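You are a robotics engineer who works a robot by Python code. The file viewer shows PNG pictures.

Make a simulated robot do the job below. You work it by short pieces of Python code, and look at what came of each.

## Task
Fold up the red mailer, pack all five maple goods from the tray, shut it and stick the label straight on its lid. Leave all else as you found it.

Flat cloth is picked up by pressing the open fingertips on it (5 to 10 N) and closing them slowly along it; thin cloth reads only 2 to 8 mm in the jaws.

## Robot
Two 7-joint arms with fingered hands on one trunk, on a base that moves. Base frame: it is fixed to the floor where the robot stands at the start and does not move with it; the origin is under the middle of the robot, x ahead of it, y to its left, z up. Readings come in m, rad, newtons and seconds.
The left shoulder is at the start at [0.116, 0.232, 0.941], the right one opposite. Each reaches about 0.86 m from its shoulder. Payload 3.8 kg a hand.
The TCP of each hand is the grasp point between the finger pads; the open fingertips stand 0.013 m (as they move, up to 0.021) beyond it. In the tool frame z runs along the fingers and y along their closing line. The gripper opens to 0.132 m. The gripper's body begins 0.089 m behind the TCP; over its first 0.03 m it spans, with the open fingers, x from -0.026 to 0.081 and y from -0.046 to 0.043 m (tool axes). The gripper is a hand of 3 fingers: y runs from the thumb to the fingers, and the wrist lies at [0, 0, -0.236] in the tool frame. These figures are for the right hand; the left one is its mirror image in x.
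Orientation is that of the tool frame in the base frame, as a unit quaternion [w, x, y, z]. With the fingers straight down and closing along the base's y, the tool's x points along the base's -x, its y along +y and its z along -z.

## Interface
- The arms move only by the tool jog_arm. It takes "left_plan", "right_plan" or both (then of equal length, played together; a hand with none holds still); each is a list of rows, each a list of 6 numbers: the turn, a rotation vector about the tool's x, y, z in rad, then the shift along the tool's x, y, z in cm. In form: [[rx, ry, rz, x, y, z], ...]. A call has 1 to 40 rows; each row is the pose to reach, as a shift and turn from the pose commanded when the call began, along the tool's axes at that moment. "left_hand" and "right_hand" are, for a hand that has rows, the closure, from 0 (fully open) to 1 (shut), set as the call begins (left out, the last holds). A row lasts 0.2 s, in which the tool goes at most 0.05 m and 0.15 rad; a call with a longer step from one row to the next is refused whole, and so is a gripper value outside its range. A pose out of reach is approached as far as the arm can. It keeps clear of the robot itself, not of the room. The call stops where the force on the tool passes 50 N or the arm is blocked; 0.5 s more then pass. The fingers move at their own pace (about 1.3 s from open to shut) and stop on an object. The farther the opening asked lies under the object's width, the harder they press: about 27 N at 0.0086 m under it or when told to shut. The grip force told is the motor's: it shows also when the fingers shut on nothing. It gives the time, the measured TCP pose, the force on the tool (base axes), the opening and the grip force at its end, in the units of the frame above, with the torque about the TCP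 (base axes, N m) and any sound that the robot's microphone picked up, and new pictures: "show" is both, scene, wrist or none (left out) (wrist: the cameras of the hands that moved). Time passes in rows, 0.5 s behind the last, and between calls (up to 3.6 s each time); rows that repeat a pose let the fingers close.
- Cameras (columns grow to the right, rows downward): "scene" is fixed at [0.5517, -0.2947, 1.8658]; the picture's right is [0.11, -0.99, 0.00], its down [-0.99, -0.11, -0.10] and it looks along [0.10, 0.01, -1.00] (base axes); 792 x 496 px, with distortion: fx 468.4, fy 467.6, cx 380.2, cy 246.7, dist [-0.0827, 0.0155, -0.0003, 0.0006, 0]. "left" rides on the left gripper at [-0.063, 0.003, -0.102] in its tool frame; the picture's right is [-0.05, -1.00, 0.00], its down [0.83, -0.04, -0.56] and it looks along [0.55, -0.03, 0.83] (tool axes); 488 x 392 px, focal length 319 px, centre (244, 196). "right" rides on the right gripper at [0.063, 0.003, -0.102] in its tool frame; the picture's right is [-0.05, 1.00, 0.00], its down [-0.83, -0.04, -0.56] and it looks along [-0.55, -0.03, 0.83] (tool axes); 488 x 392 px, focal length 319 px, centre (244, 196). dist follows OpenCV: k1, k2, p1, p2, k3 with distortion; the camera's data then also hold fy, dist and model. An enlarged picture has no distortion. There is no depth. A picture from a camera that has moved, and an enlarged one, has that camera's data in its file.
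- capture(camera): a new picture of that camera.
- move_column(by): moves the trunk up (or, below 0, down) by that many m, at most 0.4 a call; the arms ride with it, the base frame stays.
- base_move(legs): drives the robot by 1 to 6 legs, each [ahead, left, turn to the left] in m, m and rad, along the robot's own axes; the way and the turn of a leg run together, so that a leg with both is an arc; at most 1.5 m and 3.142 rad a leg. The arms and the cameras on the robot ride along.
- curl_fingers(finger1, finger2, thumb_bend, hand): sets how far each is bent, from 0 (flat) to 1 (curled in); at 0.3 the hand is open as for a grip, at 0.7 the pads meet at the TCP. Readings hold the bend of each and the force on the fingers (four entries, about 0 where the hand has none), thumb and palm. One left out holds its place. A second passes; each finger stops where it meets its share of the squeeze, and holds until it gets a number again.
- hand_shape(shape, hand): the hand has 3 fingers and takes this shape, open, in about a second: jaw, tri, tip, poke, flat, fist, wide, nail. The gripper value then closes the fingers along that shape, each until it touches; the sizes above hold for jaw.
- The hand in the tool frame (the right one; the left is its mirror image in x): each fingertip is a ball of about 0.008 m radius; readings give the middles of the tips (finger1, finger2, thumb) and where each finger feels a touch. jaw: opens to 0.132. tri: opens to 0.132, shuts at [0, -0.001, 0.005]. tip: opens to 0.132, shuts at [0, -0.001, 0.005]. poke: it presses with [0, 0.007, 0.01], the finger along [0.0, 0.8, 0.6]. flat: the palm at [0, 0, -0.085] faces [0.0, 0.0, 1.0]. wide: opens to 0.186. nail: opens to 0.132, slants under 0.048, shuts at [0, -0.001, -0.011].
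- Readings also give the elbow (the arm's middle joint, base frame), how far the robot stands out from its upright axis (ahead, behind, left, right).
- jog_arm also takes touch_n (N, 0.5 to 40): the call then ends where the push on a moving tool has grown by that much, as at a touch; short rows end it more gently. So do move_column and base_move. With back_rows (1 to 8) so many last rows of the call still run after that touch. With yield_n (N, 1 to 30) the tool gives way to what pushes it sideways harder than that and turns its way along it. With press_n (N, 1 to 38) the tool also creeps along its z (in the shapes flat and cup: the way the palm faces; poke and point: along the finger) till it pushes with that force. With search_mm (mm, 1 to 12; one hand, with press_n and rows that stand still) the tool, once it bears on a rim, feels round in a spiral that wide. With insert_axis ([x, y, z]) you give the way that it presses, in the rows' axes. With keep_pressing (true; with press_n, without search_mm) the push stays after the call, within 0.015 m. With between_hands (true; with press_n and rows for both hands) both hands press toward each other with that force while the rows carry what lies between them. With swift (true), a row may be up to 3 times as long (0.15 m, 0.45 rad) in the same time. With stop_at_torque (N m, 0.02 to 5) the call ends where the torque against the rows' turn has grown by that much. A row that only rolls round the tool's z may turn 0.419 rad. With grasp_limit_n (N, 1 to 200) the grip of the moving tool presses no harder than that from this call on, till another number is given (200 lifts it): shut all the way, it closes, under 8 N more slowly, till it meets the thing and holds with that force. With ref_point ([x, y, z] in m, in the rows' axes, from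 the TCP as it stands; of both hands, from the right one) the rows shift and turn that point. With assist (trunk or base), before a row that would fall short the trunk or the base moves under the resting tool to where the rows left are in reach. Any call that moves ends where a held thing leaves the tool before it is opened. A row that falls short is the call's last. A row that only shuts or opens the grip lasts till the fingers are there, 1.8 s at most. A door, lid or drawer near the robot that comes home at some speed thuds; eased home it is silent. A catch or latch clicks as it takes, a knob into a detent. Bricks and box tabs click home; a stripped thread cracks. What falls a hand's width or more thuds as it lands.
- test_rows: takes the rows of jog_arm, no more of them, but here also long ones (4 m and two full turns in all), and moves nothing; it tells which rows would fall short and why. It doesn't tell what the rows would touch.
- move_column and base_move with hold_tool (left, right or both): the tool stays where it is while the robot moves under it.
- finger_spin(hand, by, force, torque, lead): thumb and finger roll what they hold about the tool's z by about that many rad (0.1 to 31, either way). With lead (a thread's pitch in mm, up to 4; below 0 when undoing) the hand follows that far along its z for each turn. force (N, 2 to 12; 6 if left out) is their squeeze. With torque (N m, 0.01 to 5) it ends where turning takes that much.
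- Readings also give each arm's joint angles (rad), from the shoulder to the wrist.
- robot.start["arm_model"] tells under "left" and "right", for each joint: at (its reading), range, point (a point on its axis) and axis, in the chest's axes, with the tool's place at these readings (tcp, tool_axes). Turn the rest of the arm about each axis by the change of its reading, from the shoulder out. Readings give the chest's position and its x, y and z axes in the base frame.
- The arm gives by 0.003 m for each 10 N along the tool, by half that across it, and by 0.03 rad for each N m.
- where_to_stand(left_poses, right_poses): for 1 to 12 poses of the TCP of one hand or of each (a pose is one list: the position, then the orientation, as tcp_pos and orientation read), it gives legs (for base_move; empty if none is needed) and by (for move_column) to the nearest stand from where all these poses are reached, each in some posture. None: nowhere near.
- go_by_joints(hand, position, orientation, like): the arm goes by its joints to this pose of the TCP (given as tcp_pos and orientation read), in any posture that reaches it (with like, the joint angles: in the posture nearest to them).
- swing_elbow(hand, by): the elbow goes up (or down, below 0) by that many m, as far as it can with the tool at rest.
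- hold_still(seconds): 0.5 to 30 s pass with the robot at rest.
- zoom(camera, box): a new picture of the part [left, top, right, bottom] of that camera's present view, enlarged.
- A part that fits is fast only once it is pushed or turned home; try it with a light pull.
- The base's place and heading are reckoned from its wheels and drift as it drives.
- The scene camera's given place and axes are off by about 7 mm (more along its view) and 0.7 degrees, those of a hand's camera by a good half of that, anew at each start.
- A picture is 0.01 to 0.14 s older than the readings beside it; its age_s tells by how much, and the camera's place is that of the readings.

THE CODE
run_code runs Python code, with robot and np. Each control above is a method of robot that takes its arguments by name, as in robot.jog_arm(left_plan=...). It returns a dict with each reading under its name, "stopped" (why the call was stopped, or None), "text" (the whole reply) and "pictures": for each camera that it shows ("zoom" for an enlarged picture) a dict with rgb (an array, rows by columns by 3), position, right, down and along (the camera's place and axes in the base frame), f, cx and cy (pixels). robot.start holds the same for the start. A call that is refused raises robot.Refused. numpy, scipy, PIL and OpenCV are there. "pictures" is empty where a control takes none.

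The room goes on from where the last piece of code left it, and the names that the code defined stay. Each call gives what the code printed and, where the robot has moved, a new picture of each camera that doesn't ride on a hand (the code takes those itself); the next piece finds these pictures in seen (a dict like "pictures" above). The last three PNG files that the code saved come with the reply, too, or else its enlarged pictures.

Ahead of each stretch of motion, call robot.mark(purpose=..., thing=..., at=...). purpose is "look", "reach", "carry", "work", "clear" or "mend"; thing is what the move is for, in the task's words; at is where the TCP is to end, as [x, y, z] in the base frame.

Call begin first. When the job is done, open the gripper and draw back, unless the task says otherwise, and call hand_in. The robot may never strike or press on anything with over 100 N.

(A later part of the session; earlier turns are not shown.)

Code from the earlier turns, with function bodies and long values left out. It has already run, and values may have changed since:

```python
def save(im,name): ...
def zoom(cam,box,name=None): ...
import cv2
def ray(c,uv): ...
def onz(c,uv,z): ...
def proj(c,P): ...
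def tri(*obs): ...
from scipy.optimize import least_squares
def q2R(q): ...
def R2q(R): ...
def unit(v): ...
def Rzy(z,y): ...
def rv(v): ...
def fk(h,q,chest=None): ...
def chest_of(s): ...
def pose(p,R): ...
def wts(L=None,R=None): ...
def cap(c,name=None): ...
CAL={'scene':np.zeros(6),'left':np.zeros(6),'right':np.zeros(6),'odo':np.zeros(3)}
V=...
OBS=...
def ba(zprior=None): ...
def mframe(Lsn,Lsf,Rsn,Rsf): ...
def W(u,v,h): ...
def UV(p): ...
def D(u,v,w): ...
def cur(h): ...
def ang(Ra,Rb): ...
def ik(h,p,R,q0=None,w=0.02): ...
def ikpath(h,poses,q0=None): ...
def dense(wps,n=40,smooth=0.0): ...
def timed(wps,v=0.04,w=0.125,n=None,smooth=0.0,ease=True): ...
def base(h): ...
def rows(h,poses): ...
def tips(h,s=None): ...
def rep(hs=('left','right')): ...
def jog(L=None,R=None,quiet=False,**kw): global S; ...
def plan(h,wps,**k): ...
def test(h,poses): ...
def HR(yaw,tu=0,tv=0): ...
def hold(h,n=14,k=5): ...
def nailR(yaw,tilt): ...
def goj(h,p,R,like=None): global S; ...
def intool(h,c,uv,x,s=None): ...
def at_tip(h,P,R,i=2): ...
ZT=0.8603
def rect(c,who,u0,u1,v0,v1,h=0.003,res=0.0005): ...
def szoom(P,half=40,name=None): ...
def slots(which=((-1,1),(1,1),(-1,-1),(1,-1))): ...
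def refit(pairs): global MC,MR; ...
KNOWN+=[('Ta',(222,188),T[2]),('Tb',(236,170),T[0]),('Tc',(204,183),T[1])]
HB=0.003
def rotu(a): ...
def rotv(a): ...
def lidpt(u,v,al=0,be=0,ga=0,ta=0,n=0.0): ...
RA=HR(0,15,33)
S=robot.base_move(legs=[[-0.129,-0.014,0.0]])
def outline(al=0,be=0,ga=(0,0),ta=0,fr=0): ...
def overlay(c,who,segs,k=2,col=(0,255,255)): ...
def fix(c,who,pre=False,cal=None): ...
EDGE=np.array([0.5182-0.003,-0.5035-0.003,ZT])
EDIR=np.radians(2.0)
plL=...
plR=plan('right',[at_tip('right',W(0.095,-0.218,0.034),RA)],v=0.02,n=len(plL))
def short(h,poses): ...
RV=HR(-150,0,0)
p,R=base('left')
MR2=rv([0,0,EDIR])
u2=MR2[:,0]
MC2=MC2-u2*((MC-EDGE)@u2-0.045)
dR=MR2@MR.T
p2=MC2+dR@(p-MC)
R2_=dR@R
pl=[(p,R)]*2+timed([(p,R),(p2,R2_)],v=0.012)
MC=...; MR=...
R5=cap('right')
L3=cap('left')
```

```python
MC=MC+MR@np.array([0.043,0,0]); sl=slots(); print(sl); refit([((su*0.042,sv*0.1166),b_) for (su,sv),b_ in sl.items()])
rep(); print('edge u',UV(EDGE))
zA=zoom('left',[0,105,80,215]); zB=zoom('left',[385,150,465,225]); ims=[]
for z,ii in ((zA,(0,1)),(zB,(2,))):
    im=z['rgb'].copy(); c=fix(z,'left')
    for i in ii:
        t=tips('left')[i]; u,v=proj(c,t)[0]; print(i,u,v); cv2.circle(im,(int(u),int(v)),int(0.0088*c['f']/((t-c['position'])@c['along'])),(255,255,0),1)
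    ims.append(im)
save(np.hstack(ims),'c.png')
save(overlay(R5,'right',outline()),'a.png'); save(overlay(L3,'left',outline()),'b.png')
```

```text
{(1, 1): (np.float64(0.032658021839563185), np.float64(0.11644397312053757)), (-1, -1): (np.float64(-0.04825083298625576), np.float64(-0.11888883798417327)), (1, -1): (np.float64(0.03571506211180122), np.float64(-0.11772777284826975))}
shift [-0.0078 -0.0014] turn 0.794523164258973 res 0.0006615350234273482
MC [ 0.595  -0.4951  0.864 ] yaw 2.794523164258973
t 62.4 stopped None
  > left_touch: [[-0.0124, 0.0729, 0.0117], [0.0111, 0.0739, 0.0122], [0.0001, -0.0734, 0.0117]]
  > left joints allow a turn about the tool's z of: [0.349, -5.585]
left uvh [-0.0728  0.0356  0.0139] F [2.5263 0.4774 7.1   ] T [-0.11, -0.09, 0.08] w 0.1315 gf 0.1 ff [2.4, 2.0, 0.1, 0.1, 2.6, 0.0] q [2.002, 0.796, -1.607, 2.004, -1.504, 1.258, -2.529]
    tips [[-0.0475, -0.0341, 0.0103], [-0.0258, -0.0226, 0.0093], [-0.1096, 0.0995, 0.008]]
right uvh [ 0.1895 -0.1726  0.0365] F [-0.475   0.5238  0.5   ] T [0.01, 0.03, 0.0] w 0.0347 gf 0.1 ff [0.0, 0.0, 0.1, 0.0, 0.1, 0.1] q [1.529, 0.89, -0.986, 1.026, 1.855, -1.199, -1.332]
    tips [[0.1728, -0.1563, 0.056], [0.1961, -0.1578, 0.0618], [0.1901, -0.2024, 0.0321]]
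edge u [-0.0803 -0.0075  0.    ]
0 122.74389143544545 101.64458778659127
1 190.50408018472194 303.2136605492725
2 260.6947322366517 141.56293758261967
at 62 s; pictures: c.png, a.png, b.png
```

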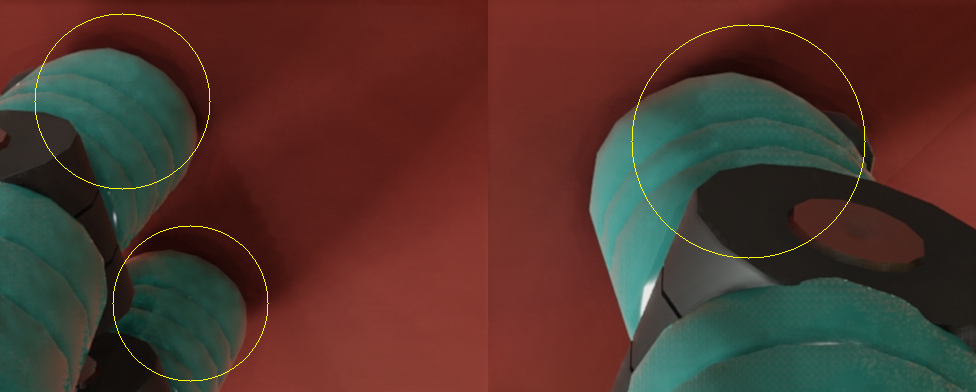

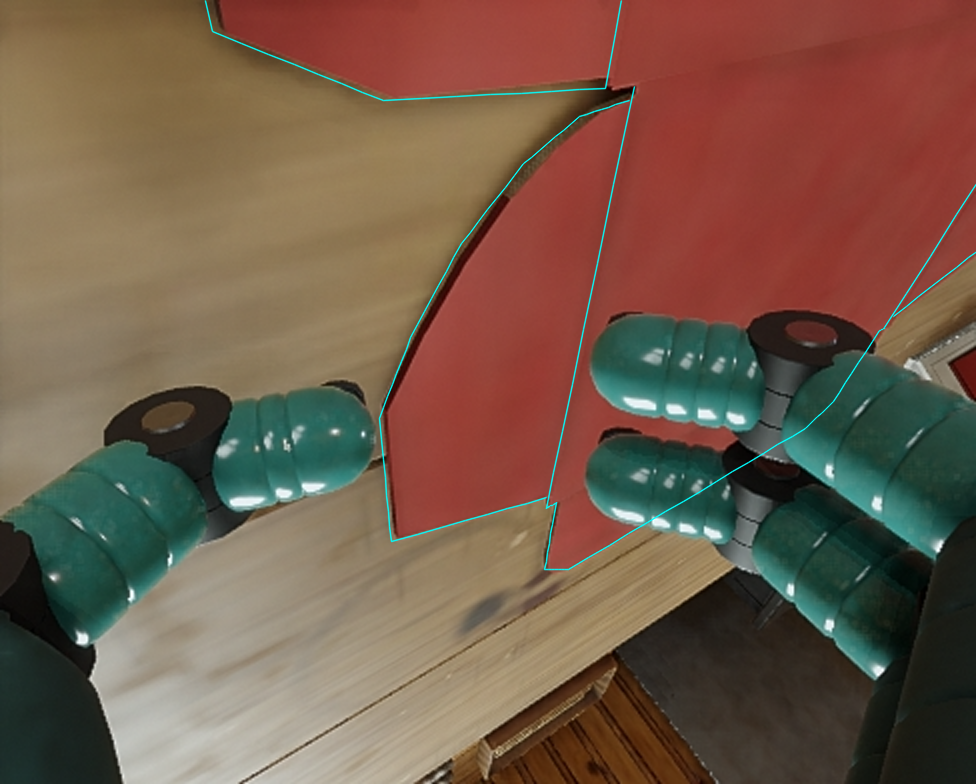

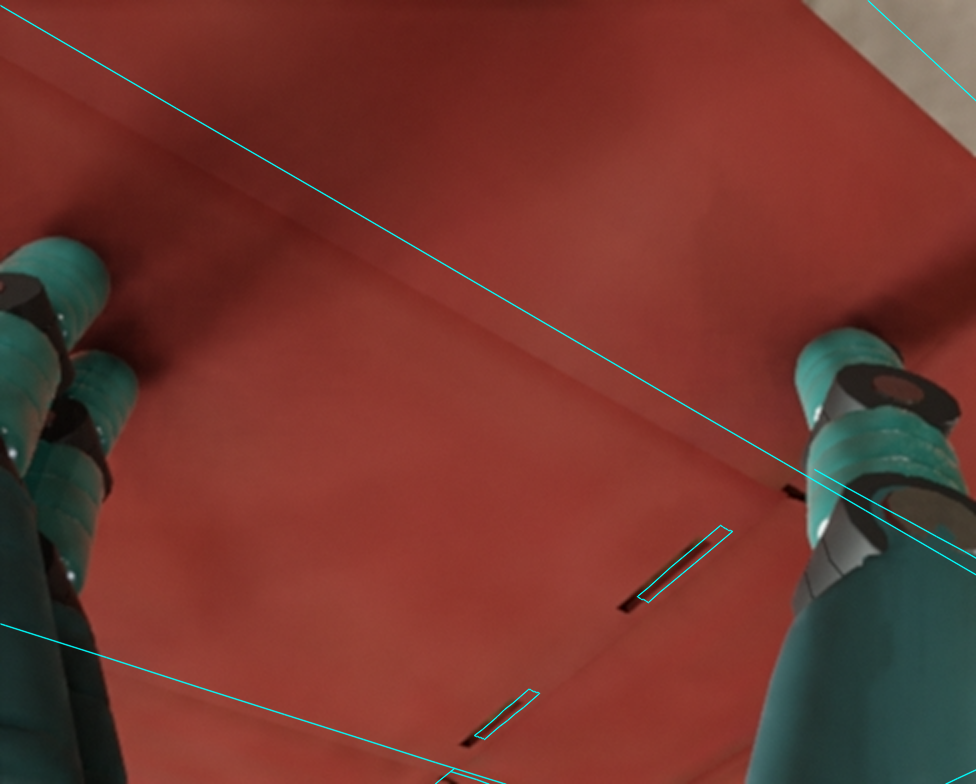

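```python
for k in ('R6','R7','L1','L2','Rb','Ta','Tb','Tc'): V[k]=(V[k][0],V[k][1],2)
KNOWN=[(v,uv,p,2) for v,uv,p in [k[:3] for k in KNOWN]]
T=tips('left'); V['Ua']=(zA,'left',0); V['Ub']=(zB,'left',0); V['Lc']=(L3,'left',0); V['Rc']=(R5,'right',0)
KNOWN+=[('Ua',(107,137),T[0],0),('Ua',(170,328),T[1],0),('Ub',(222,192),T[2],0)]
zS9=zoom('scene',[395,130,595,300],'a.png'); V['S9']=(zS9,'scene',0)
zs=fix(zS9,'scene')
for nm,p in (('Lsf',W(0.042,0.1166,0.003)),('dRa',W(0.2778,-0.176,0.003)),('earb',W(0.147,-0.17,0.003)),('eara',W(0.134,-0.1947,0.003))): print(nm,proj(zs,p))
```

```text
Lsf [[169.0798 383.1806]]
dRa [[565.4515 103.419 ]]
earb [[552.6625 270.5085]]
eara [[584.5941 289.5191]]
at 62 s; pictures: a.png
```

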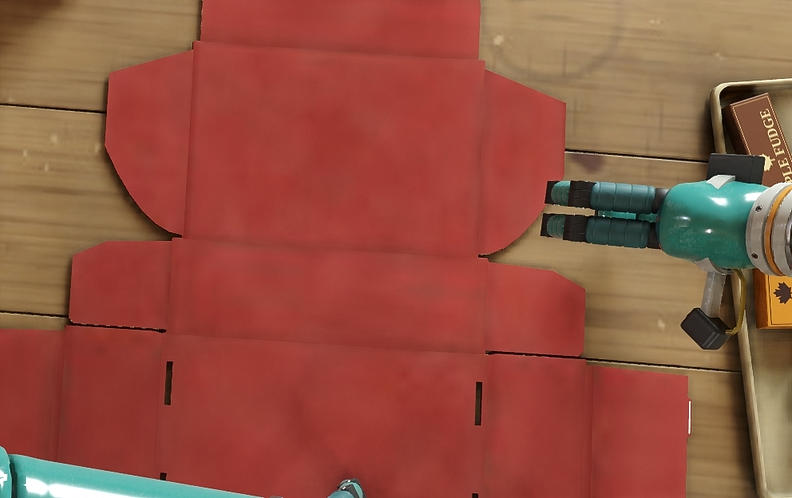

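```python
OBS.update({'nLsf':(1,[('S9',(168.5,383)),('Lc',(245.5,361.5))]),'ndRa':(1,[('S9',(565.5,103)),('Rc',(198.5,268.5))]),'nearb':(1,[('S9',(554,271)),('Rc',(196,46))]),'neara':(1,[('S9',(585,290)),('Rc',(112,13.5))])})
names=list(OBS)
def ba(zprior=0.8633):
    P0=np.array([tri(*[(fix(*V[v]),uv) for v,uv in OBS[n][1]])[0] for n in names])
    def unpack(x): return {'scene':x[:6],'left':x[6:12],'right':x[12:18],'odo':x[18:21],'odo2':x[21:24]},x[24],x[25:].reshape(-1,3)
    def res(x):
        cal,z,P=unpack(x); out=[]
        out+=list(cal['scene'][:3]/[.005,.005,.008])+list(cal['scene'][3:]/.008)
        for h in('left','right'): out+=list(cal[h][:3]/.003)+list(cal[h][3:]/.005)
        out+=list(cal['odo']/[.006,.006,.01])+list(cal['odo2']/[.004,.004,.005])
        C={k:fix(c,w,pre,cal) for k,(c,w,pre) in V.items()}
        for n,p in zip(names,P):
            fl,ob=OBS[n]
            if fl==1: out.append((p[2]-z)/.0004)
            if fl==2: out.append((p[2]-z+0.003)/.001)
            for v,uv in ob:
                c=C[v]; sig=1.5+c['f']*0.001
                out+=list((proj(c,p)[0]-uv)/sig)
        for v,uv,p,fr in KNOWN:
            if fr==2:
                o=cal['odo2']; c0=np.array([0.26,-0.48,0]); p=rv([0,0,o[2]])@(p-c0)+c0+[o[0],o[1],0]
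            out+=list((proj(C[v],p)[0]-uv)/12)
        out.append((z-zprior)/0.0007)
        return np.array(out)
    s=least_squares(res,np.r_[np.zeros(24),0.864,P0.ravel()],x_scale=0.01)
    cal,z,P=unpack(s.x); print('cost',s.cost,'z',z); print(cal)
    return cal,z,dict(zip(names,P))
cal,_z,PT=ba(); CAL.update(cal)
sl=slots(); refit([((su*0.042,sv*0.1166),b_) for (su,sv),b_ in sl.items()])
for k in ('sug_leaf','can_leaf','tof_leaf','fud_leaf','tea_leaf','labTL','labTR','labBR','labBL'): print(k,PT[k])
save(overlay(R5,'right',outline()),'a.png'); save(overlay(L3,'left',outline()),'b.png')
rep()
```

```text
cost 15.85740474499726 z 0.8631390360306737
{'scene': array([ 0.002 , -0.0031, -0.0055,  0.003 ,  0.0044, -0.0005]), 'left': array([ 0.0042, -0.0022, -0.0005, -0.0005, -0.0014,  0.0019]), 'right': array([ 0.0024, -0.0067,  0.0047,  0.0021, -0.0013, -0.0022]), 'odo': array([ 0.0026, -0.0008,  0.0008]), 'odo2': array([-0.0029,  0.0002, -0.0004])}
shift [0.0017 0.0021] turn -0.09921349379586705 res 0.0003483933555418761
MC [ 0.5966 -0.493   0.864 ] yaw 2.695309670463106
sug_leaf [ 0.6884 -0.8866  0.8844]
can_leaf [ 0.7997 -0.9087  0.8847]
tof_leaf [ 0.7505 -0.8208  0.883 ]
fud_leaf [ 0.8476 -0.8012  0.8822]
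tea_leaf [ 0.9003 -0.9077  0.8862]
labTL [ 0.6913 -0.0927  0.9366]
labTR [ 0.6638 -0.1638  0.9362]
labBR [ 0.5576 -0.1221  0.935 ]
labBL [ 0.5852 -0.0508  0.9358]
t 62.4 stopped None
  > left_touch: [[-0.0124, 0.0729, 0.0117], [0.0111, 0.0739, 0.0122], [0.0001, -0.0734, 0.0117]]
  > left joints allow a turn about the tool's z of: [0.349, -5.585]
left uvh [-0.0745  0.0334  0.0139] F [2.5254 0.4818 7.1   ] T [-0.11, -0.09, 0.08] w 0.1315 gf 0.1 ff [2.4, 2.0, 0.1, 0.1, 2.6, 0.0] q [2.002, 0.796, -1.607, 2.004, -1.504, 1.258, -2.529]
    tips [[-0.0491, -0.0363, 0.0103], [-0.0274, -0.0248, 0.0093], [-0.1115, 0.0972, 0.008]]
right uvh [ 0.1881 -0.1744  0.0365] F [-0.4759  0.523   0.5   ] T [0.01, 0.03, 0.0] w 0.0347 gf 0.1 ff [0.0, 0.0, 0.1, 0.0, 0.1, 0.1] q [1.529, 0.89, -0.986, 1.026, 1.855, -1.199, -1.332]
    tips [[0.1714, -0.1581, 0.056], [0.1946, -0.1596, 0.0618], [0.1888, -0.2041, 0.0321]]
at 62 s; pictures: a.png, b.png
```

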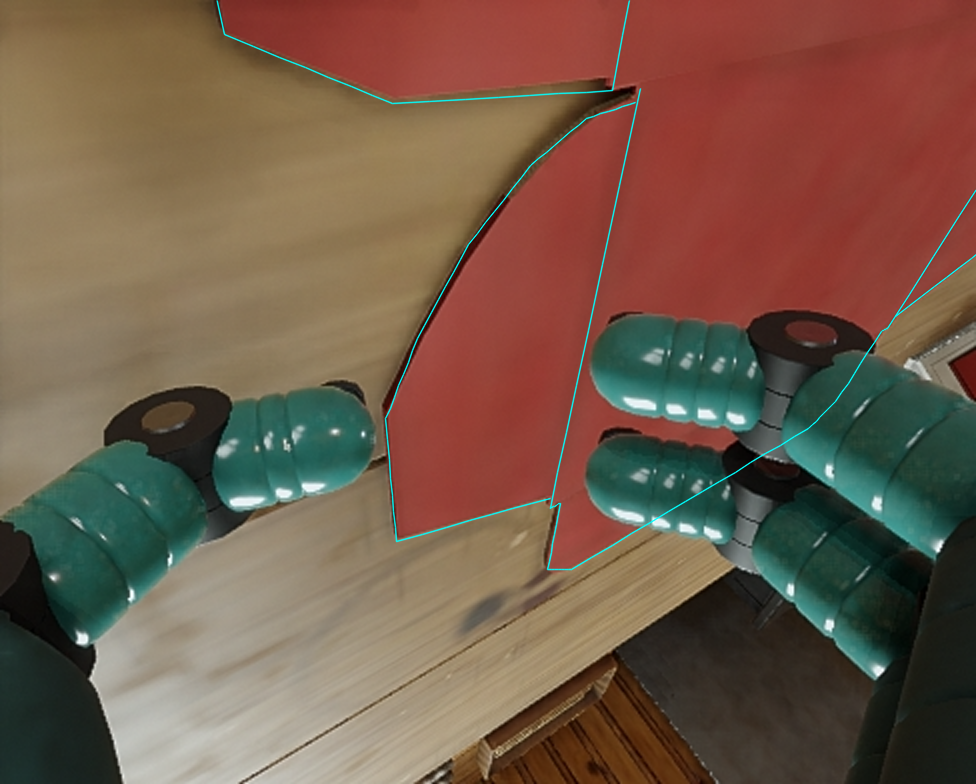

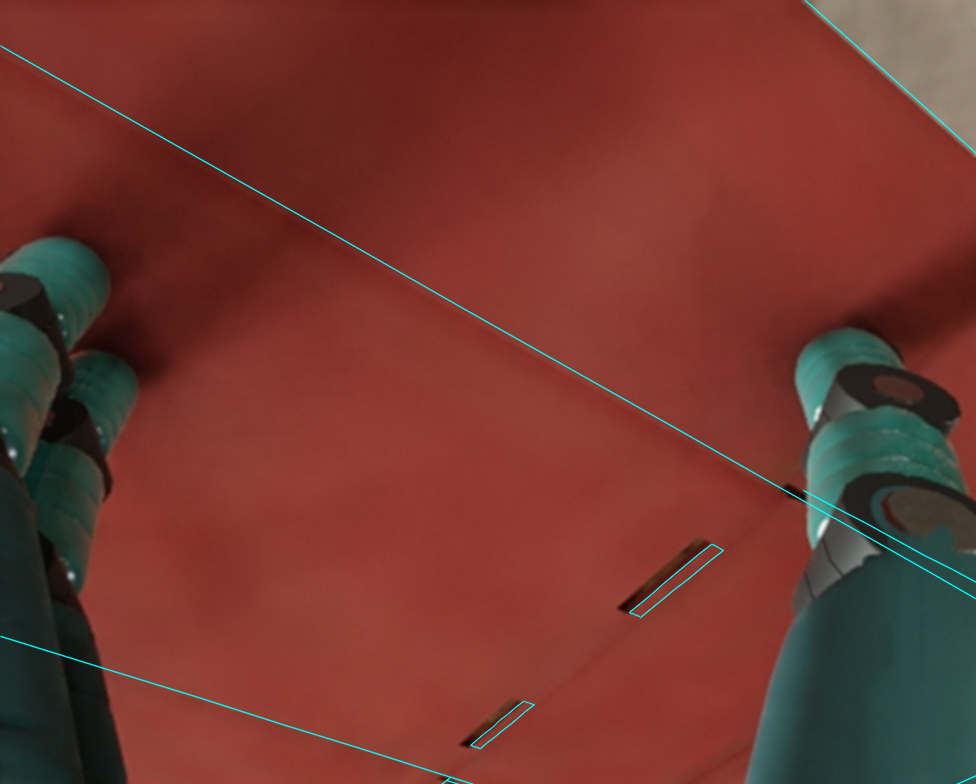

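```python
p,R=base('left'); LH=(p.copy(),R.copy())
axl=np.cross([0,0,1.],-R[:,1]); axl=unit(axl)   # turning about it lowers the thumb
Rl=rv(axl*np.radians(7.5))@R; print([UV(p+Rl@np.array(t)) for t in S['left_fingertips']])
robot.mark(purpose='work',thing='red mailer (lever its far end up over the table edge)',at=list(map(float,p)))
plL=timed([(p,R),(p,Rl)],w=0.025,n=6)
plR=plan('right',[at_tip('right',W(0.215,-0.2,0.026),RA)],v=0.01,n=6)
jog(L=plL,R=plR,right_hand=0.655)
R5=cap('right'); save(overlay(R5,'right',outline()),'a.png')
```

```text
[array([-0.0492, -0.0361,  0.0199]), array([-0.0275, -0.0247,  0.019 ]), array([-0.1108,  0.096 , -0.0016])]
t 64.3 stopped None
  > left_touch: [-, [0.0119, 0.0736, 0.0128], [0.004, -0.0802, 0.0111]]
  > left joints allow a turn about the tool's z of: [0.524, -5.411]
  > right joints allow a turn about the tool's z of: [4.538, -1.571]
left uvh [-0.0749  0.0359  0.0129] F [ 1.3985 -0.0658  7.    ] T [0.29, 0.12, -0.02] w 0.1319 gf 0.1 ff [0.1, 1.4, 0.1, 0.0, 5.2, 0.0] q [1.97, 0.873, -1.599, 2.103, -1.609, 1.171, -2.484]
    tips [[-0.0494, -0.0346, 0.0167], [-0.0287, -0.0229, 0.0161], [-0.1106, 0.1009, 0.0002]]
right uvh [ 0.2132 -0.1689  0.0308] F [-0.8038 -0.0623 -0.1   ] T [-0.01, 0.0, 0.02] w 0.0431 gf 0.1 ff [0.0, 0.0, 0.1, 0.0, 0.0, 0.0] q [1.583, 0.771, -0.981, 0.796, 1.852, -1.237, -1.44]
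    tips [[0.1957, -0.1499, 0.0523], [0.219, -0.1494, 0.0587], [0.2146, -0.2015, 0.0234]]
at 64 s; pictures: scene, a.png
```

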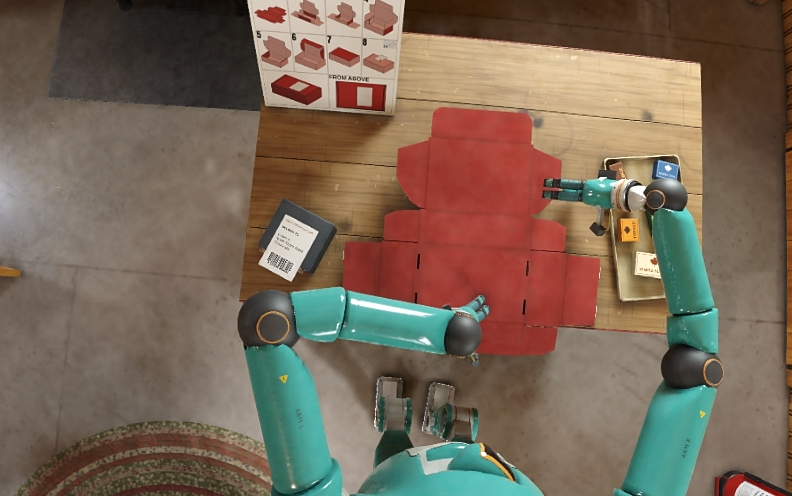

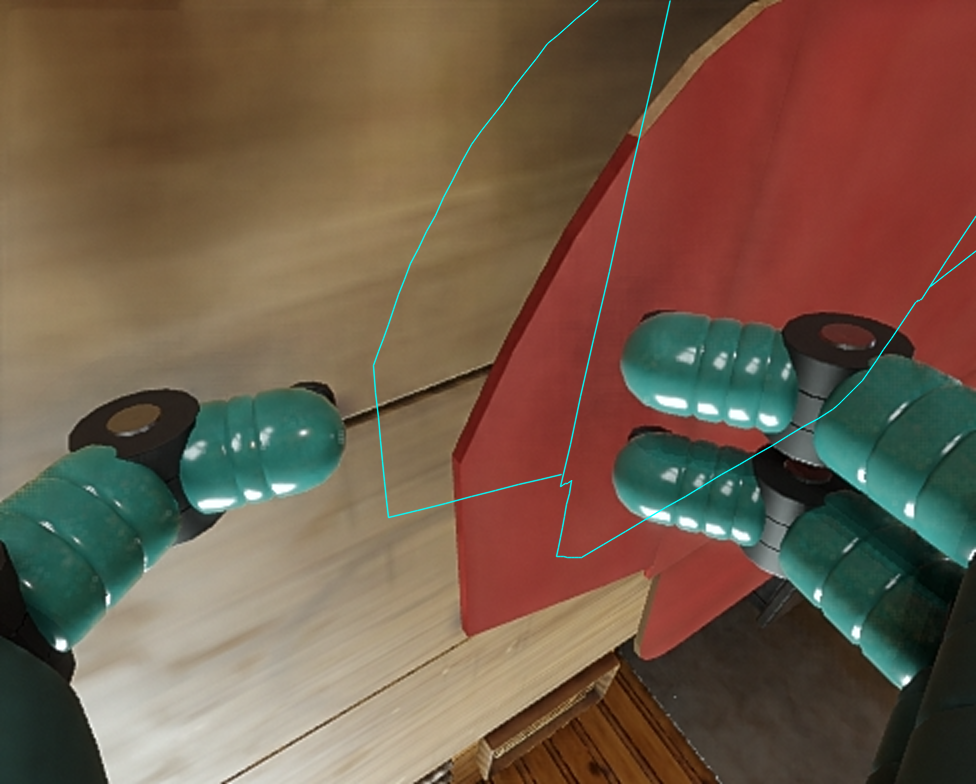

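```python
def onplane(c,who,uv,axis,val):
    o,d=ray(fix(c,who),uv); o=UV(o); d=MR.T@d; return o+d*(val-o[axis])/d[axis]
print(onplane(R5,'right',(230.5,229.5),0,0.219),onplane(R5,'right',(234,317),0,0.2745),onplane(R5,'right',(230.5,229.5),1,-0.176))
def Rarc(a):
    """right hand orientation while the back wall stands at a degrees"""
    f=np.clip(a/100,0,1.2)
    z=unit((1-f)*np.array([0.219,0.531,-0.818])+f*np.array([0.25,0.72,-0.65])); R0=Rzy(z,[0,1,1]); return MR@R0@rv([0,0,-np.radians(82)*f])
for a in (0,30,60,90,110,120):
    Rr=MR.T@Rarc(a); n=np.array([-np.sin(np.radians(a)),0,np.cos(np.radians(a))]); c=lidpt(0.21,-0.14,a,n=-0.012)
    tp=c-Rr@np.array(S['right_fingertips'][2]); pts_=[tp+Rr@np.array(x) for x in S['right_fingertips'][:2]+[[0,-0.052,-0.022],[0,-0.072,-0.05],[0.081,0,-0.1],[0,0,-0.089]]]
    h0=np.array([0.0807,0,HB]); r_=np.array([np.cos(np.radians(a)),0,np.sin(np.radians(a))])
    print(a,'y',Rr[:,1].round(2),'| r,v,n:',[np.array([(q-h0)@r_+0.0807,q[1],(q-h0)@n]).round(3).tolist() for q in pts_])
```

```text
[ 0.219  -0.1743  0.0358] [ 0.2745 -0.1752  0.0434] [ 0.215  -0.176   0.0385]
0 y [0.05 0.83 0.55] | r,v,n: [[0.2, -0.087, 0.019], [0.224, -0.09, 0.024], [0.206, -0.163, -0.015], [0.199, -0.194, -0.003], [0.113, -0.148, 0.065], [0.194, -0.155, 0.069]]
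30 y [-0.38  0.79  0.49] | r,v,n: [[0.192, -0.094, 0.026], [0.216, -0.089, 0.025], [0.213, -0.162, -0.016], [0.22, -0.195, -0.007], [0.144, -0.182, 0.085], [0.222, -0.161, 0.068]]
60 y [-0.73  0.61  0.31] | r,v,n: [[0.193, -0.108, 0.038], [0.214, -0.097, 0.034], [0.217, -0.16, -0.022], [0.233, -0.19, -0.022], [0.182, -0.215, 0.083], [0.246, -0.171, 0.057]]
90 y [-0.93  0.36  0.03] | r,v,n: [[0.202, -0.126, 0.048], [0.22, -0.11, 0.043], [0.216, -0.155, -0.028], [0.234, -0.182, -0.04], [0.21, -0.241, 0.061], [0.263, -0.183, 0.037]]
110 y [-0.97  0.18 -0.18] | r,v,n: [[0.21, -0.137, 0.05], [0.228, -0.121, 0.046], [0.214, -0.152, -0.032], [0.229, -0.176, -0.05], [0.217, -0.253, 0.04], [0.267, -0.192, 0.02]]
120 y [-0.95  0.09 -0.29] | r,v,n: [[0.214, -0.143, 0.05], [0.232, -0.127, 0.046], [0.212, -0.15, -0.033], [0.226, -0.173, -0.055], [0.217, -0.257, 0.029], [0.268, -0.196, 0.012]]
at 64 s; pictures: none, as the robot has not moved
```

```python
robot.mark(purpose='reach',thing='red mailer (thumb under the lid flap)',at=list(map(float,at_tip('right',W(0.21,-0.14,0.021),Rarc(0))[0])))
pl=plan('right',[at_tip('right',W(0.212,-0.185,0.019),Rarc(0)),at_tip('right',W(0.21,-0.14,0.019),Rarc(0))],v=0.012,smooth=0.006)
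if not short('right',pl):
    jog(R=pl)
    RH2=HR(-150,20,-5); p,R=base('left')
    robot.mark(purpose='reach',thing='red mailer (hold its base)',at=list(map(float,W(0,0.06,0.018))))
    pl=plan('left',[(p+[0,0,0.035],R),(W(-0.02,0.055,0.06),RH2),(W(0,0.06,0.04),RH2)],v=0.02,w=0.08,smooth=0.012,n=9)
    if not short('left',pl):
        jog(L=pl,left_hand=1.0)
        R5=cap('right'); save(overlay(R5,'right',outline(al=8)),'a.png'); rep(('right',))
```

```text
t 66.4 stopped None
  > left_touch: [-, [0.0121, 0.0741, 0.012], [0.0027, -0.0786, 0.0107]]
  > right joints allow a turn about the tool's z of: [4.189, -1.745]
right uvh [ 0.2135 -0.1062  0.0284] F [-0.0235 -0.4994  1.    ] T [0.02, -0.02, -0.01] w 0.0431 gf 0.0 ff [0.0, 0.0, 0.1, 0.0, 0.0, 0.0] q [1.593, 0.714, -1.009, 0.901, 1.777, -1.15, -1.124]
    tips [[0.2003, -0.0857, 0.0514], [0.2237, -0.0886, 0.0562], [0.2099, -0.1385, 0.0203]]
t 68.7 stopped None
  > right_touch: [-, -, [-0.0013, -0.0278, -0.0189]]
  > left joints allow a turn about the tool's z of: [0.524, -5.76]
left uvh [0.0001 0.0613 0.0361] F [-0.5899  0.228  -0.5   ] T [-0.01, -0.01, -0.03] w 0.0852 gf 0.1 ff [0.0, 0.0, 0.1, 0.1, 0.0, 0.1] q [2.012, 0.944, -1.642, 2.11, -1.861, 1.19, -2.445]
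    tips [[0.0133, 0.0137, 0.039], [0.0336, 0.0257, 0.0448], [-0.0222, 0.1056, 0.0188]]
t 68.7 stopped None
  > right_touch: [-, -, [-0.0013, -0.0278, -0.0189]]
  > left joints allow a turn about the tool's z of: [0.524, -5.76]
right uvh [ 0.2136 -0.1065  0.0283] F [-0.7897  0.2374 -1.2   ] T [0.02, -0.03, -0.01] w 0.0471 gf 0.1 ff [0.0, 0.1, 0.2, 0.0, 0.5, 0.1] q [1.59, 0.712, -1.007, 0.897, 1.777, -1.15, -1.127]
    tips [[0.2004, -0.086, 0.0513], [0.2238, -0.0889, 0.0561], [0.2096, -0.1403, 0.0199]]
at 69 s; pictures: scene, a.png
```

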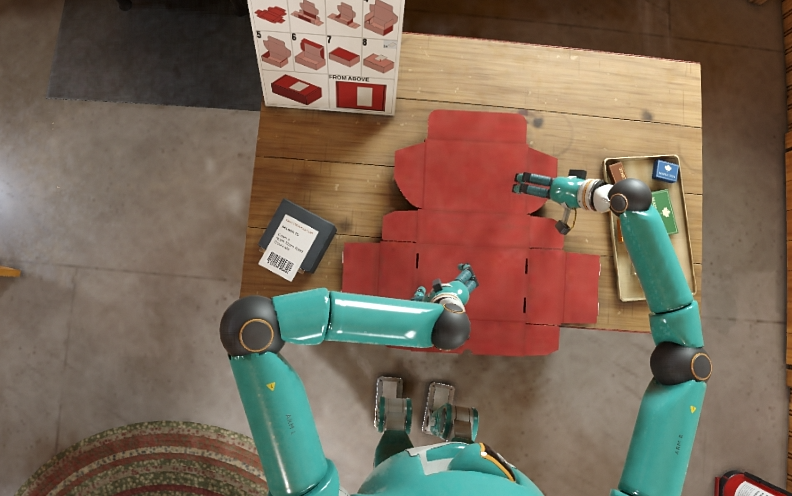

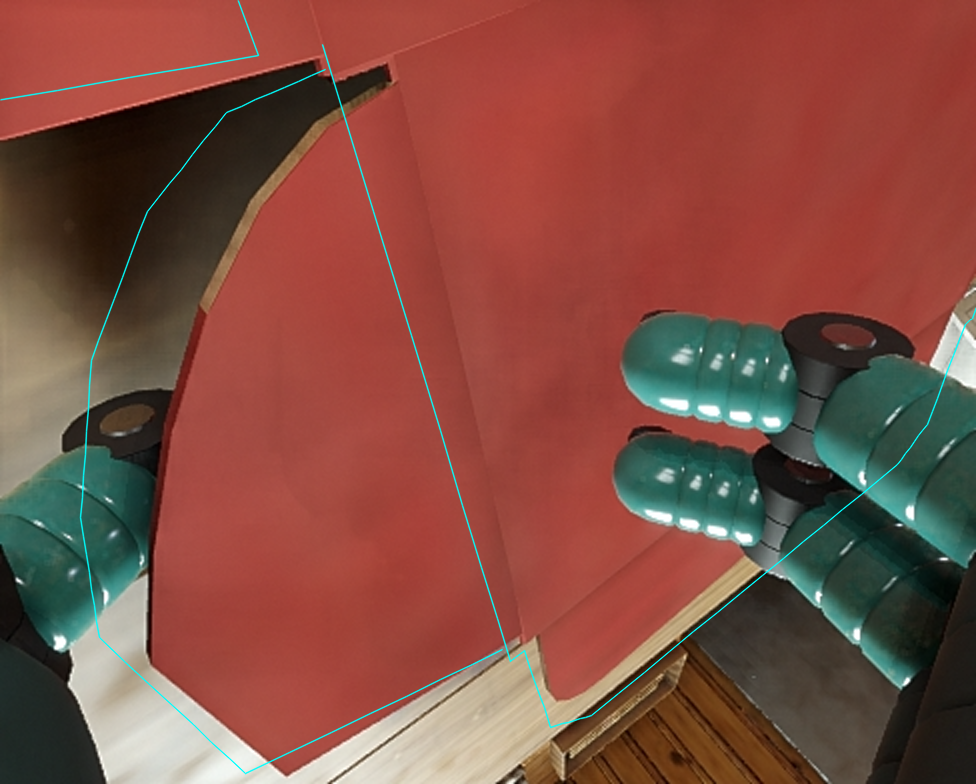

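```python
jog(L=[base('left')],left_hand=1.0,grasp_limit_n=200)
```

```text
t 71.6 stopped None
  > left_mean force: [0.12, -0.05, 0.19]
  > right_mean force: [-0.01, 0.13, -0.68]
  > left joints allow a turn about the tool's z of: [0.524, -5.76]
left uvh [-0.      0.0614  0.0362] F [ 0.2903 -0.2139  0.1   ] T [0.0, -0.01, 0.06] w 0.0001 gf 4.1 ff [0.0, 0.1, 0.0, 0.0, 0.0, 0.0] q [2.012, 0.944, -1.642, 2.11, -1.861, 1.19, -2.443]
    tips [[-0.0062, 0.0515, 0.0294], [0.0128, 0.0634, 0.036], [-0.0016, 0.0675, 0.0304]]
at 72 s; pictures: scene
```

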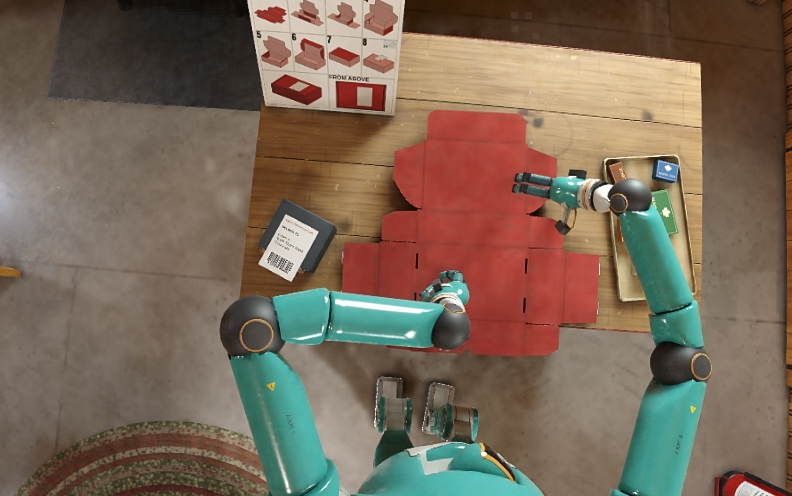

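```python
robot.mark(purpose='work',thing='red mailer (hold its base)',at=list(map(float,W(0,0.06,0.018))))
p,R=base('left'); jog(L=[(p-[0,0,0.004*min(i,3)],R) for i in range(1,9)],press_n=20,keep_pressing=True,insert_axis=[float(x) for x in R.T@[0,0,-1.]])
def track():
    sl=slots(); print({k:np.round(v,4).tolist() for k,v in sl.items()})
    if len(sl)>1: refit([((su*0.042,sv*0.1166),b_) for (su,sv),b_ in sl.items()])
track(); rep(('right',))
R5=cap('right'); save(overlay(R5,'right',outline(al=12)),'a.png')
```

```text
t 73.4 stopped None
  > left_mean force: [3.7, 0.32, 19.99]
  > left_touch: [[-0.0133, -0.0028, 0.0074], -, -]
  > right_mean force: [0.27, 0.37, -1.57]
  > right_touch: [-, -, [0.0007, -0.0282, -0.0165]]
  > left joints allow a turn about the tool's z of: [0.698, -5.934]
left uvh [0.0023 0.059  0.0173] F [ 3.4198  0.3396 19.2   ] T [-0.13, 0.13, 0.01] w 0.0001 gf 27.1 ff [30.6, 0.0, 0.1, 0.1, 0.0, 0.1] q [1.97, 0.927, -1.656, 2.1, -1.922, 1.169, -2.423]
    tips [[-0.0076, 0.0538, 0.013], [0.0135, 0.0647, 0.017], [0.003, 0.0593, 0.0159]]
{(-1, 1): [-0.0301, 0.102], (1, 1): [0.0415, 0.1197], (-1, -1): [-0.0377, -0.1156], (1, -1): [0.0459, -0.114]}
shift [ 0.0049 -0.002 ] turn 0.4340588856207218 res 0.012348820493923038
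MC [ 0.6016 -0.4947  0.864 ] yaw 3.129368556083828
t 73.4 stopped None
  > left_mean force: [3.7, 0.32, 19.99]
  > left_touch: [[-0.0133, -0.0028, 0.0074], -, -]
  > right_mean force: [0.27, 0.37, -1.57]
  > right_touch: [-, -, [0.0007, -0.0282, -0.0165]]
  > left joints allow a turn about the tool's z of: [0.698, -5.934]
right uvh [ 0.2076 -0.1054  0.0265] F [ 0.5936 -0.1326 -2.4   ] T [0.06, -0.04, -0.02] w 0.0471 gf 0.0 ff [0.0, 0.0, 0.0, 0.1, 1.7, 0.0] q [1.588, 0.71, -1.007, 0.894, 1.778, -1.148, -1.129]
    tips [[0.1945, -0.0849, 0.0496], [0.218, -0.0879, 0.0544], [0.2035, -0.1385, 0.0161]]
at 73 s; pictures: scene, a.png
```

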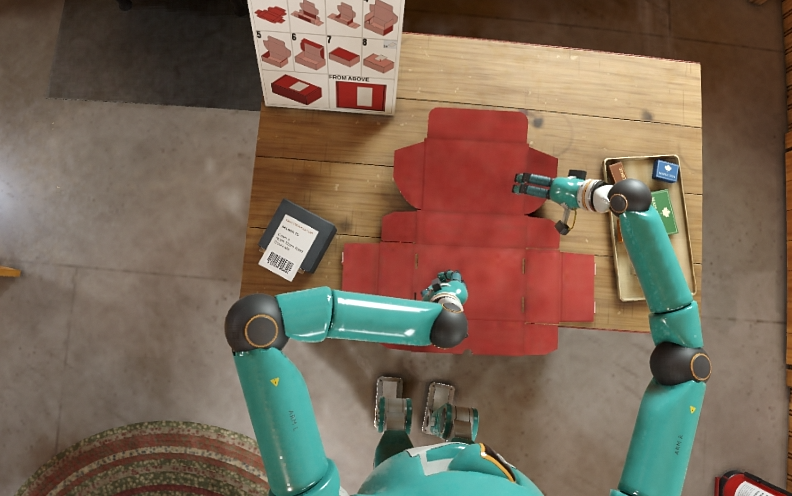

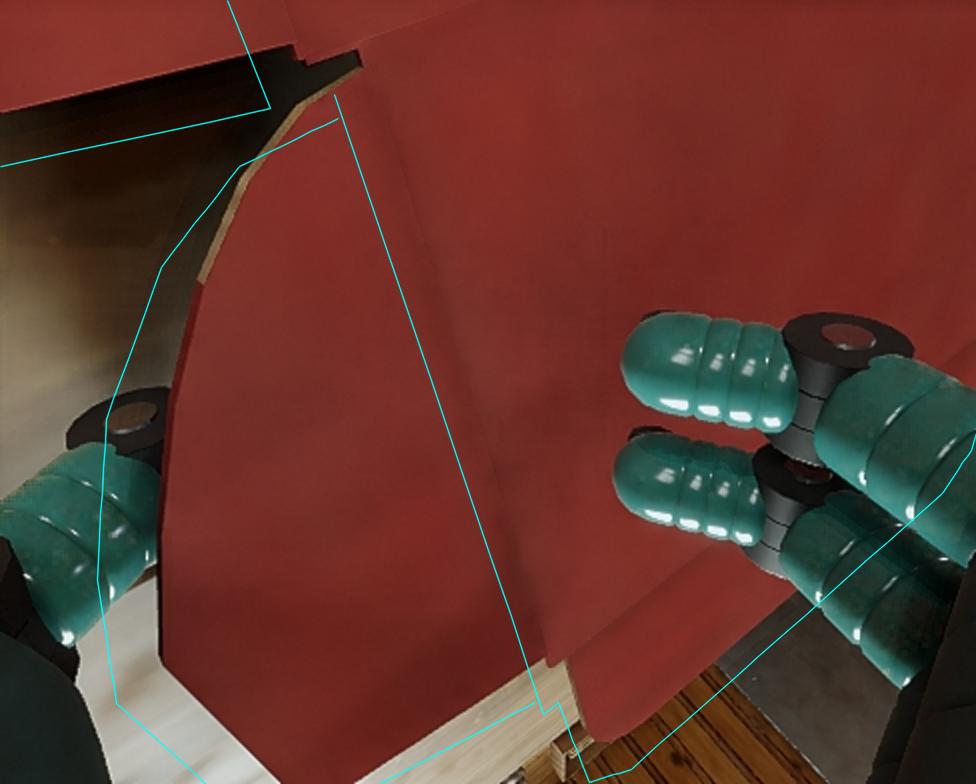

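```python
import itertools
def track(which=((-1,1),(1,1),(-1,-1),(1,-1))):
    sl=slots(which); it=[((su*0.042,sv*0.1166),b_) for (su,sv),b_ in sl.items()]
    for n in range(len(it),1,-1):
        for sub in itertools.combinations(it,n):
            if all(abs(np.linalg.norm(np.subtract(a[0],b_[0]))-np.linalg.norm(np.subtract(a[1],b_[1])))<0.002 for a,b_ in itertools.combinations(sub,2)):
                print(n,'slots',end=' '); refit(list(sub)); return True
    print('no fit',sl); return False
track()
TH=np.array([0.0,-0.030,-0.012])
def arcpose(a): 
    Rr=Rarc(a-12); return (W(*lidpt(0.207,-0.139,a,n=-0.012))-Rr@TH,Rr)
print(UV(arcpose(12)[0]),UV(base('right')[0]))
pl=plan('right',[arcpose(a) for a in range(20,101,8)],v=0.015,w=0.11)
print(len(pl)); o=ikpath('right',pl); print(o[-1])
robot.mark(purpose='work',thing='red mailer (fold up the back wall)',at=list(map(float,pl[-1][0])))
if not short('right',pl):
    jog(R=pl+[pl[-1]]*2,touch_n=None) if False else jog(R=pl+[pl[-1]]*2)
    R5=cap('right'); save(overlay(R5,'right',outline(al=100)),'a.png'); L3=cap('left'); save(overlay(L3,'left',outline(al=100)),'b.png')
```

```text
3 slots shift [-0.0031  0.004 ] turn 0.7033131348725947 res 0.0003695633992247954
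MC [ 0.5983 -0.4909  0.864 ] yaw 3.832681690956423
[ 0.2107 -0.1077  0.0243] [ 0.2096 -0.1138  0.027 ]
16
(array([ 1.1921,  1.1305, -0.5845,  1.8324,  1.7779, -1.1048, -1.9919]), 0.0, 0.0, array([ 0.3917, -0.9698,  1.0632]))
t 77.3 stopped None
  > left_mean force: [3.0, -0.18, 19.92]
  > left_touch: [[-0.0129, -0.0034, 0.0065], -, -]
  > right_mean force: [1.4, 0.16, -0.17]
  > right_touch: [-, -, [0.004, -0.0234, -0.0111]]
  > right joints allow a turn about the tool's z of: [5.76, -1.047]
right uvh [ 0.0447 -0.1189  0.1226] F [ 1.6365  0.4917 -0.4   ] T [0.02, 0.0, 0.03] w 0.0471 gf 0.2 ff [0.0, 0.0, 0.0, 0.0, 1.4, 0.0] q [1.283, 1.222, -0.74, 1.845, 1.873, -0.991, -2.025]
    tips [[0.0114, -0.123, 0.1221], [0.0171, -0.1082, 0.1403], [0.0718, -0.1381, 0.1288]]
at 77 s; pictures: scene, a.png, b.png
```

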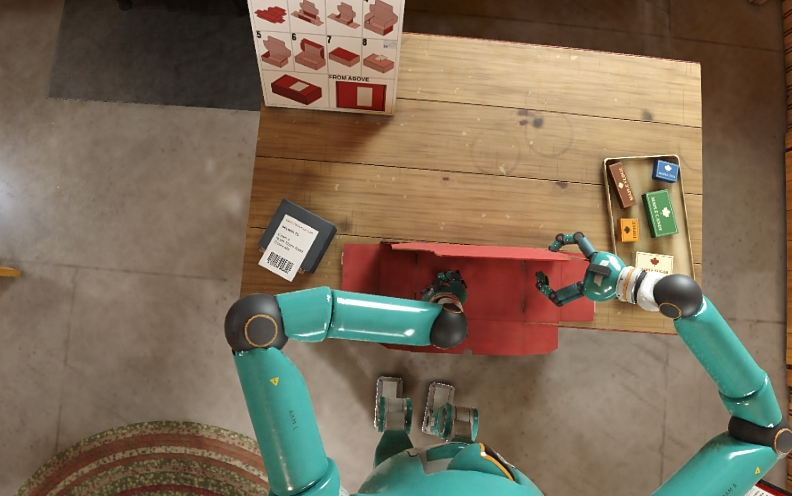

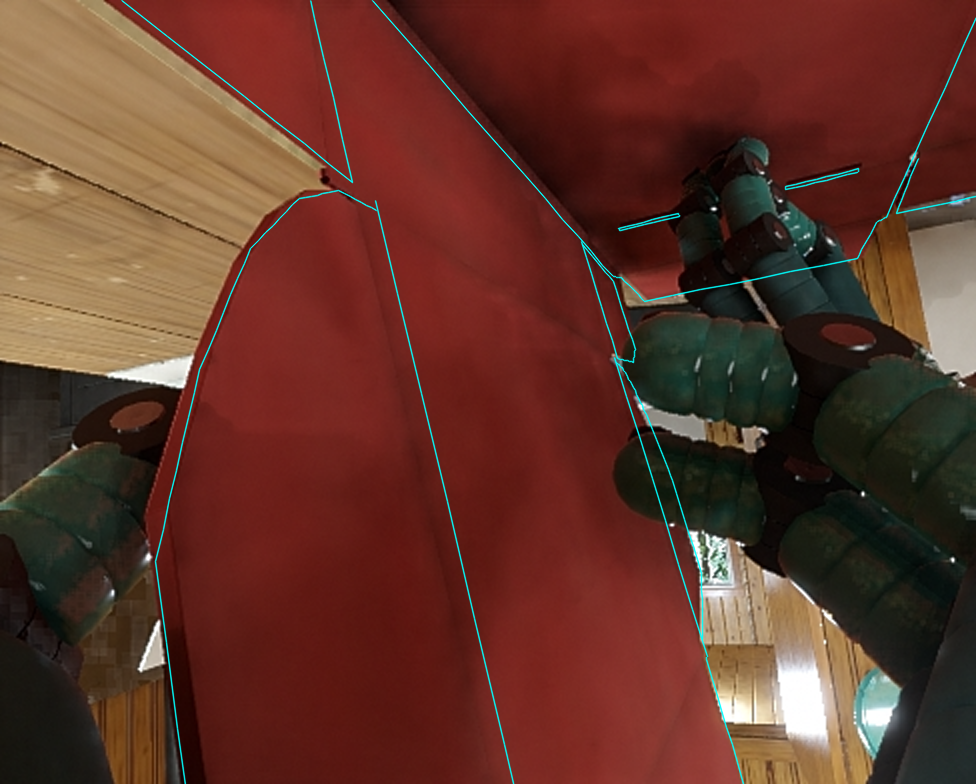

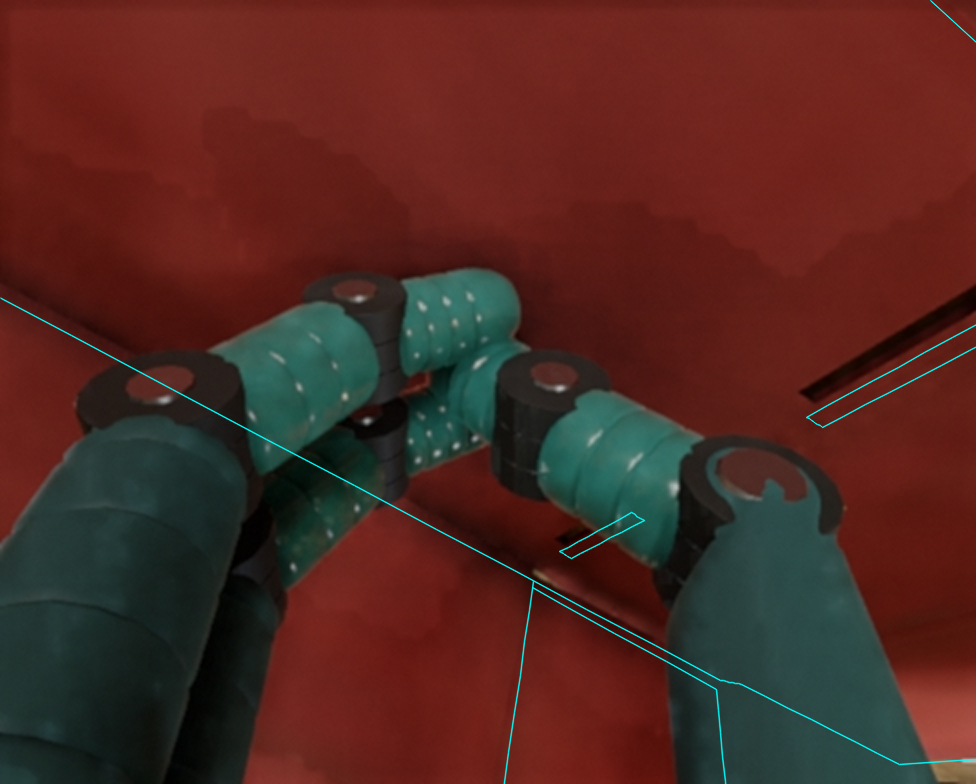

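```python
pl=plan('right',[arcpose(a) for a in (106,113)],v=0.012,ease=False); pl+=[pl[-1]]+timed([arcpose(a) for a in (113,106,98,90,82)],v=0.015,w=0.11,ease=False)
if not short('right',pl):
    jog(R=pl)
    R5=cap('right'); save(overlay(R5,'right',outline(al=90)),'a.png')
    z2=zoom('scene',[370,190,590,300]); save(overlay(z2,'scene',outline(al=90),k=1),'b.png')
```

```text
t 79.7 stopped None
  > left_touch: [[-0.0126, -0.0033, 0.0072], -, -]
  > right_touch: [-, -, [-0.0043, -0.0338, -0.0684]]
  > right joints allow a turn about the tool's z of: [5.411, -1.222]
right uvh [ 0.0871 -0.1151  0.1247] F [ 0.2659 -0.5189  0.4   ] T [0.03, 0.0, 0.0] w 0.0435 gf 0.1 ff [0.0, 0.0, 0.0, 0.0, 1.1, 0.1] q [1.4, 1.119, -0.812, 1.665, 1.85, -1.066, -1.798]
    tips [[0.0541, -0.1131, 0.1305], [0.0658, -0.1001, 0.1473], [0.1096, -0.1388, 0.1257]]
at 80 s; pictures: scene, a.png, b.png
```

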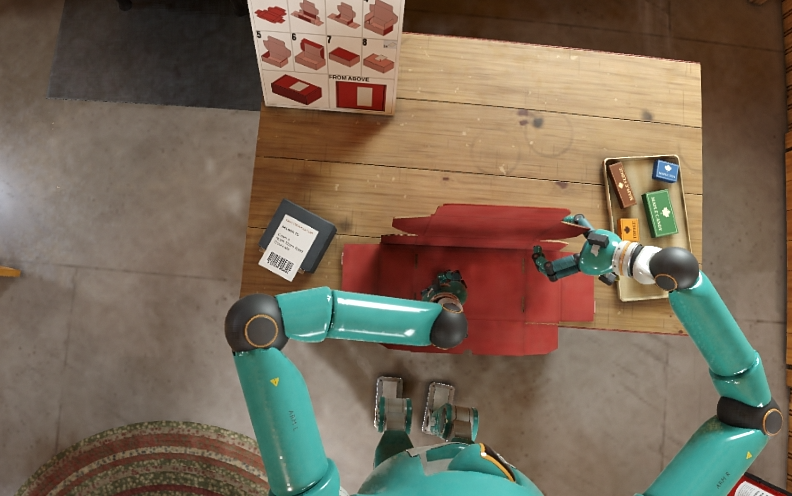

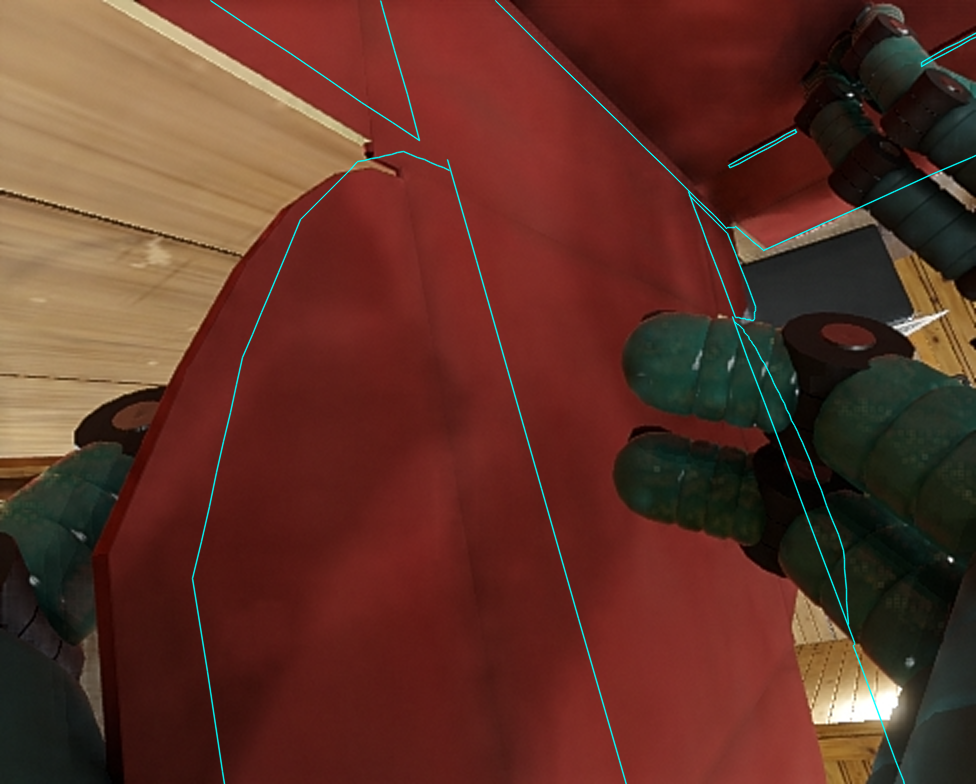

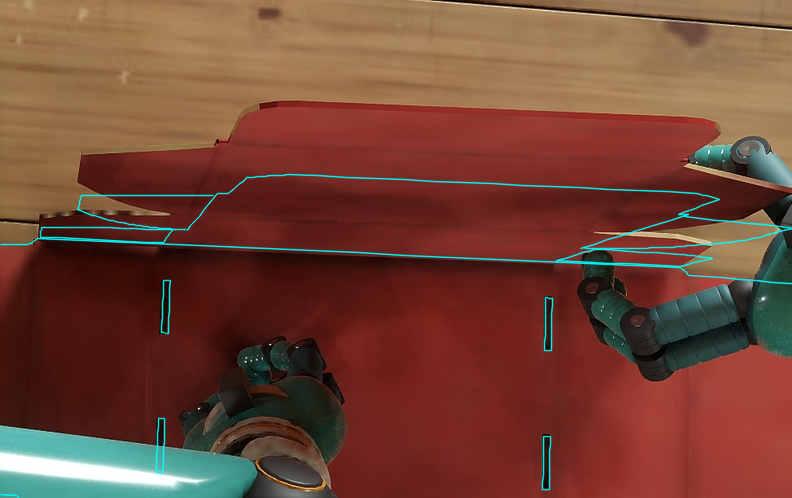

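```python
def arcpose(a,out=0.0): 
    Rr=Rarc(a-12); return (W(*lidpt(0.205,-0.139,a,n=-0.012))-Rr@(TH+[0,0,out]),Rr)
pl=plan('right',[arcpose(76,0.012)],v=0.008)
jog(R=pl+[pl[-1]]*2)
z2=zoom('scene',[370,170,590,300]); save(overlay(z2,'scene',outline(al=80),k=1),'b.png')
R5=cap('right'); save(overlay(R5,'right',outline(al=80)),'a.png')
```

```text
t 80.8 stopped None
  > left_mean force: [3.22, 0.67, 20.3]
  > left_touch: [[-0.0135, -0.0032, 0.0075], -, -]
  > right_mean force: [0.62, -0.31, -0.29]
  > right_touch: [-, -, [0.0032, -0.0249, -0.0139]]
  > right joints allow a turn about the tool's z of: [5.236, -1.222]
right uvh [ 0.0991 -0.122   0.1301] F [ 0.5853 -0.2397 -0.1   ] T [0.0, 0.01, 0.02] w 0.0473 gf 0.1 ff [0.0, 0.1, 0.0, 0.1, 0.4, 0.0] q [1.429, 1.103, -0.817, 1.602, 1.864, -1.1, -1.744]
    tips [[0.0667, -0.118, 0.1379], [0.08, -0.106, 0.154], [0.1208, -0.1479, 0.129]]
at 81 s; pictures: scene, b.png, a.png
```

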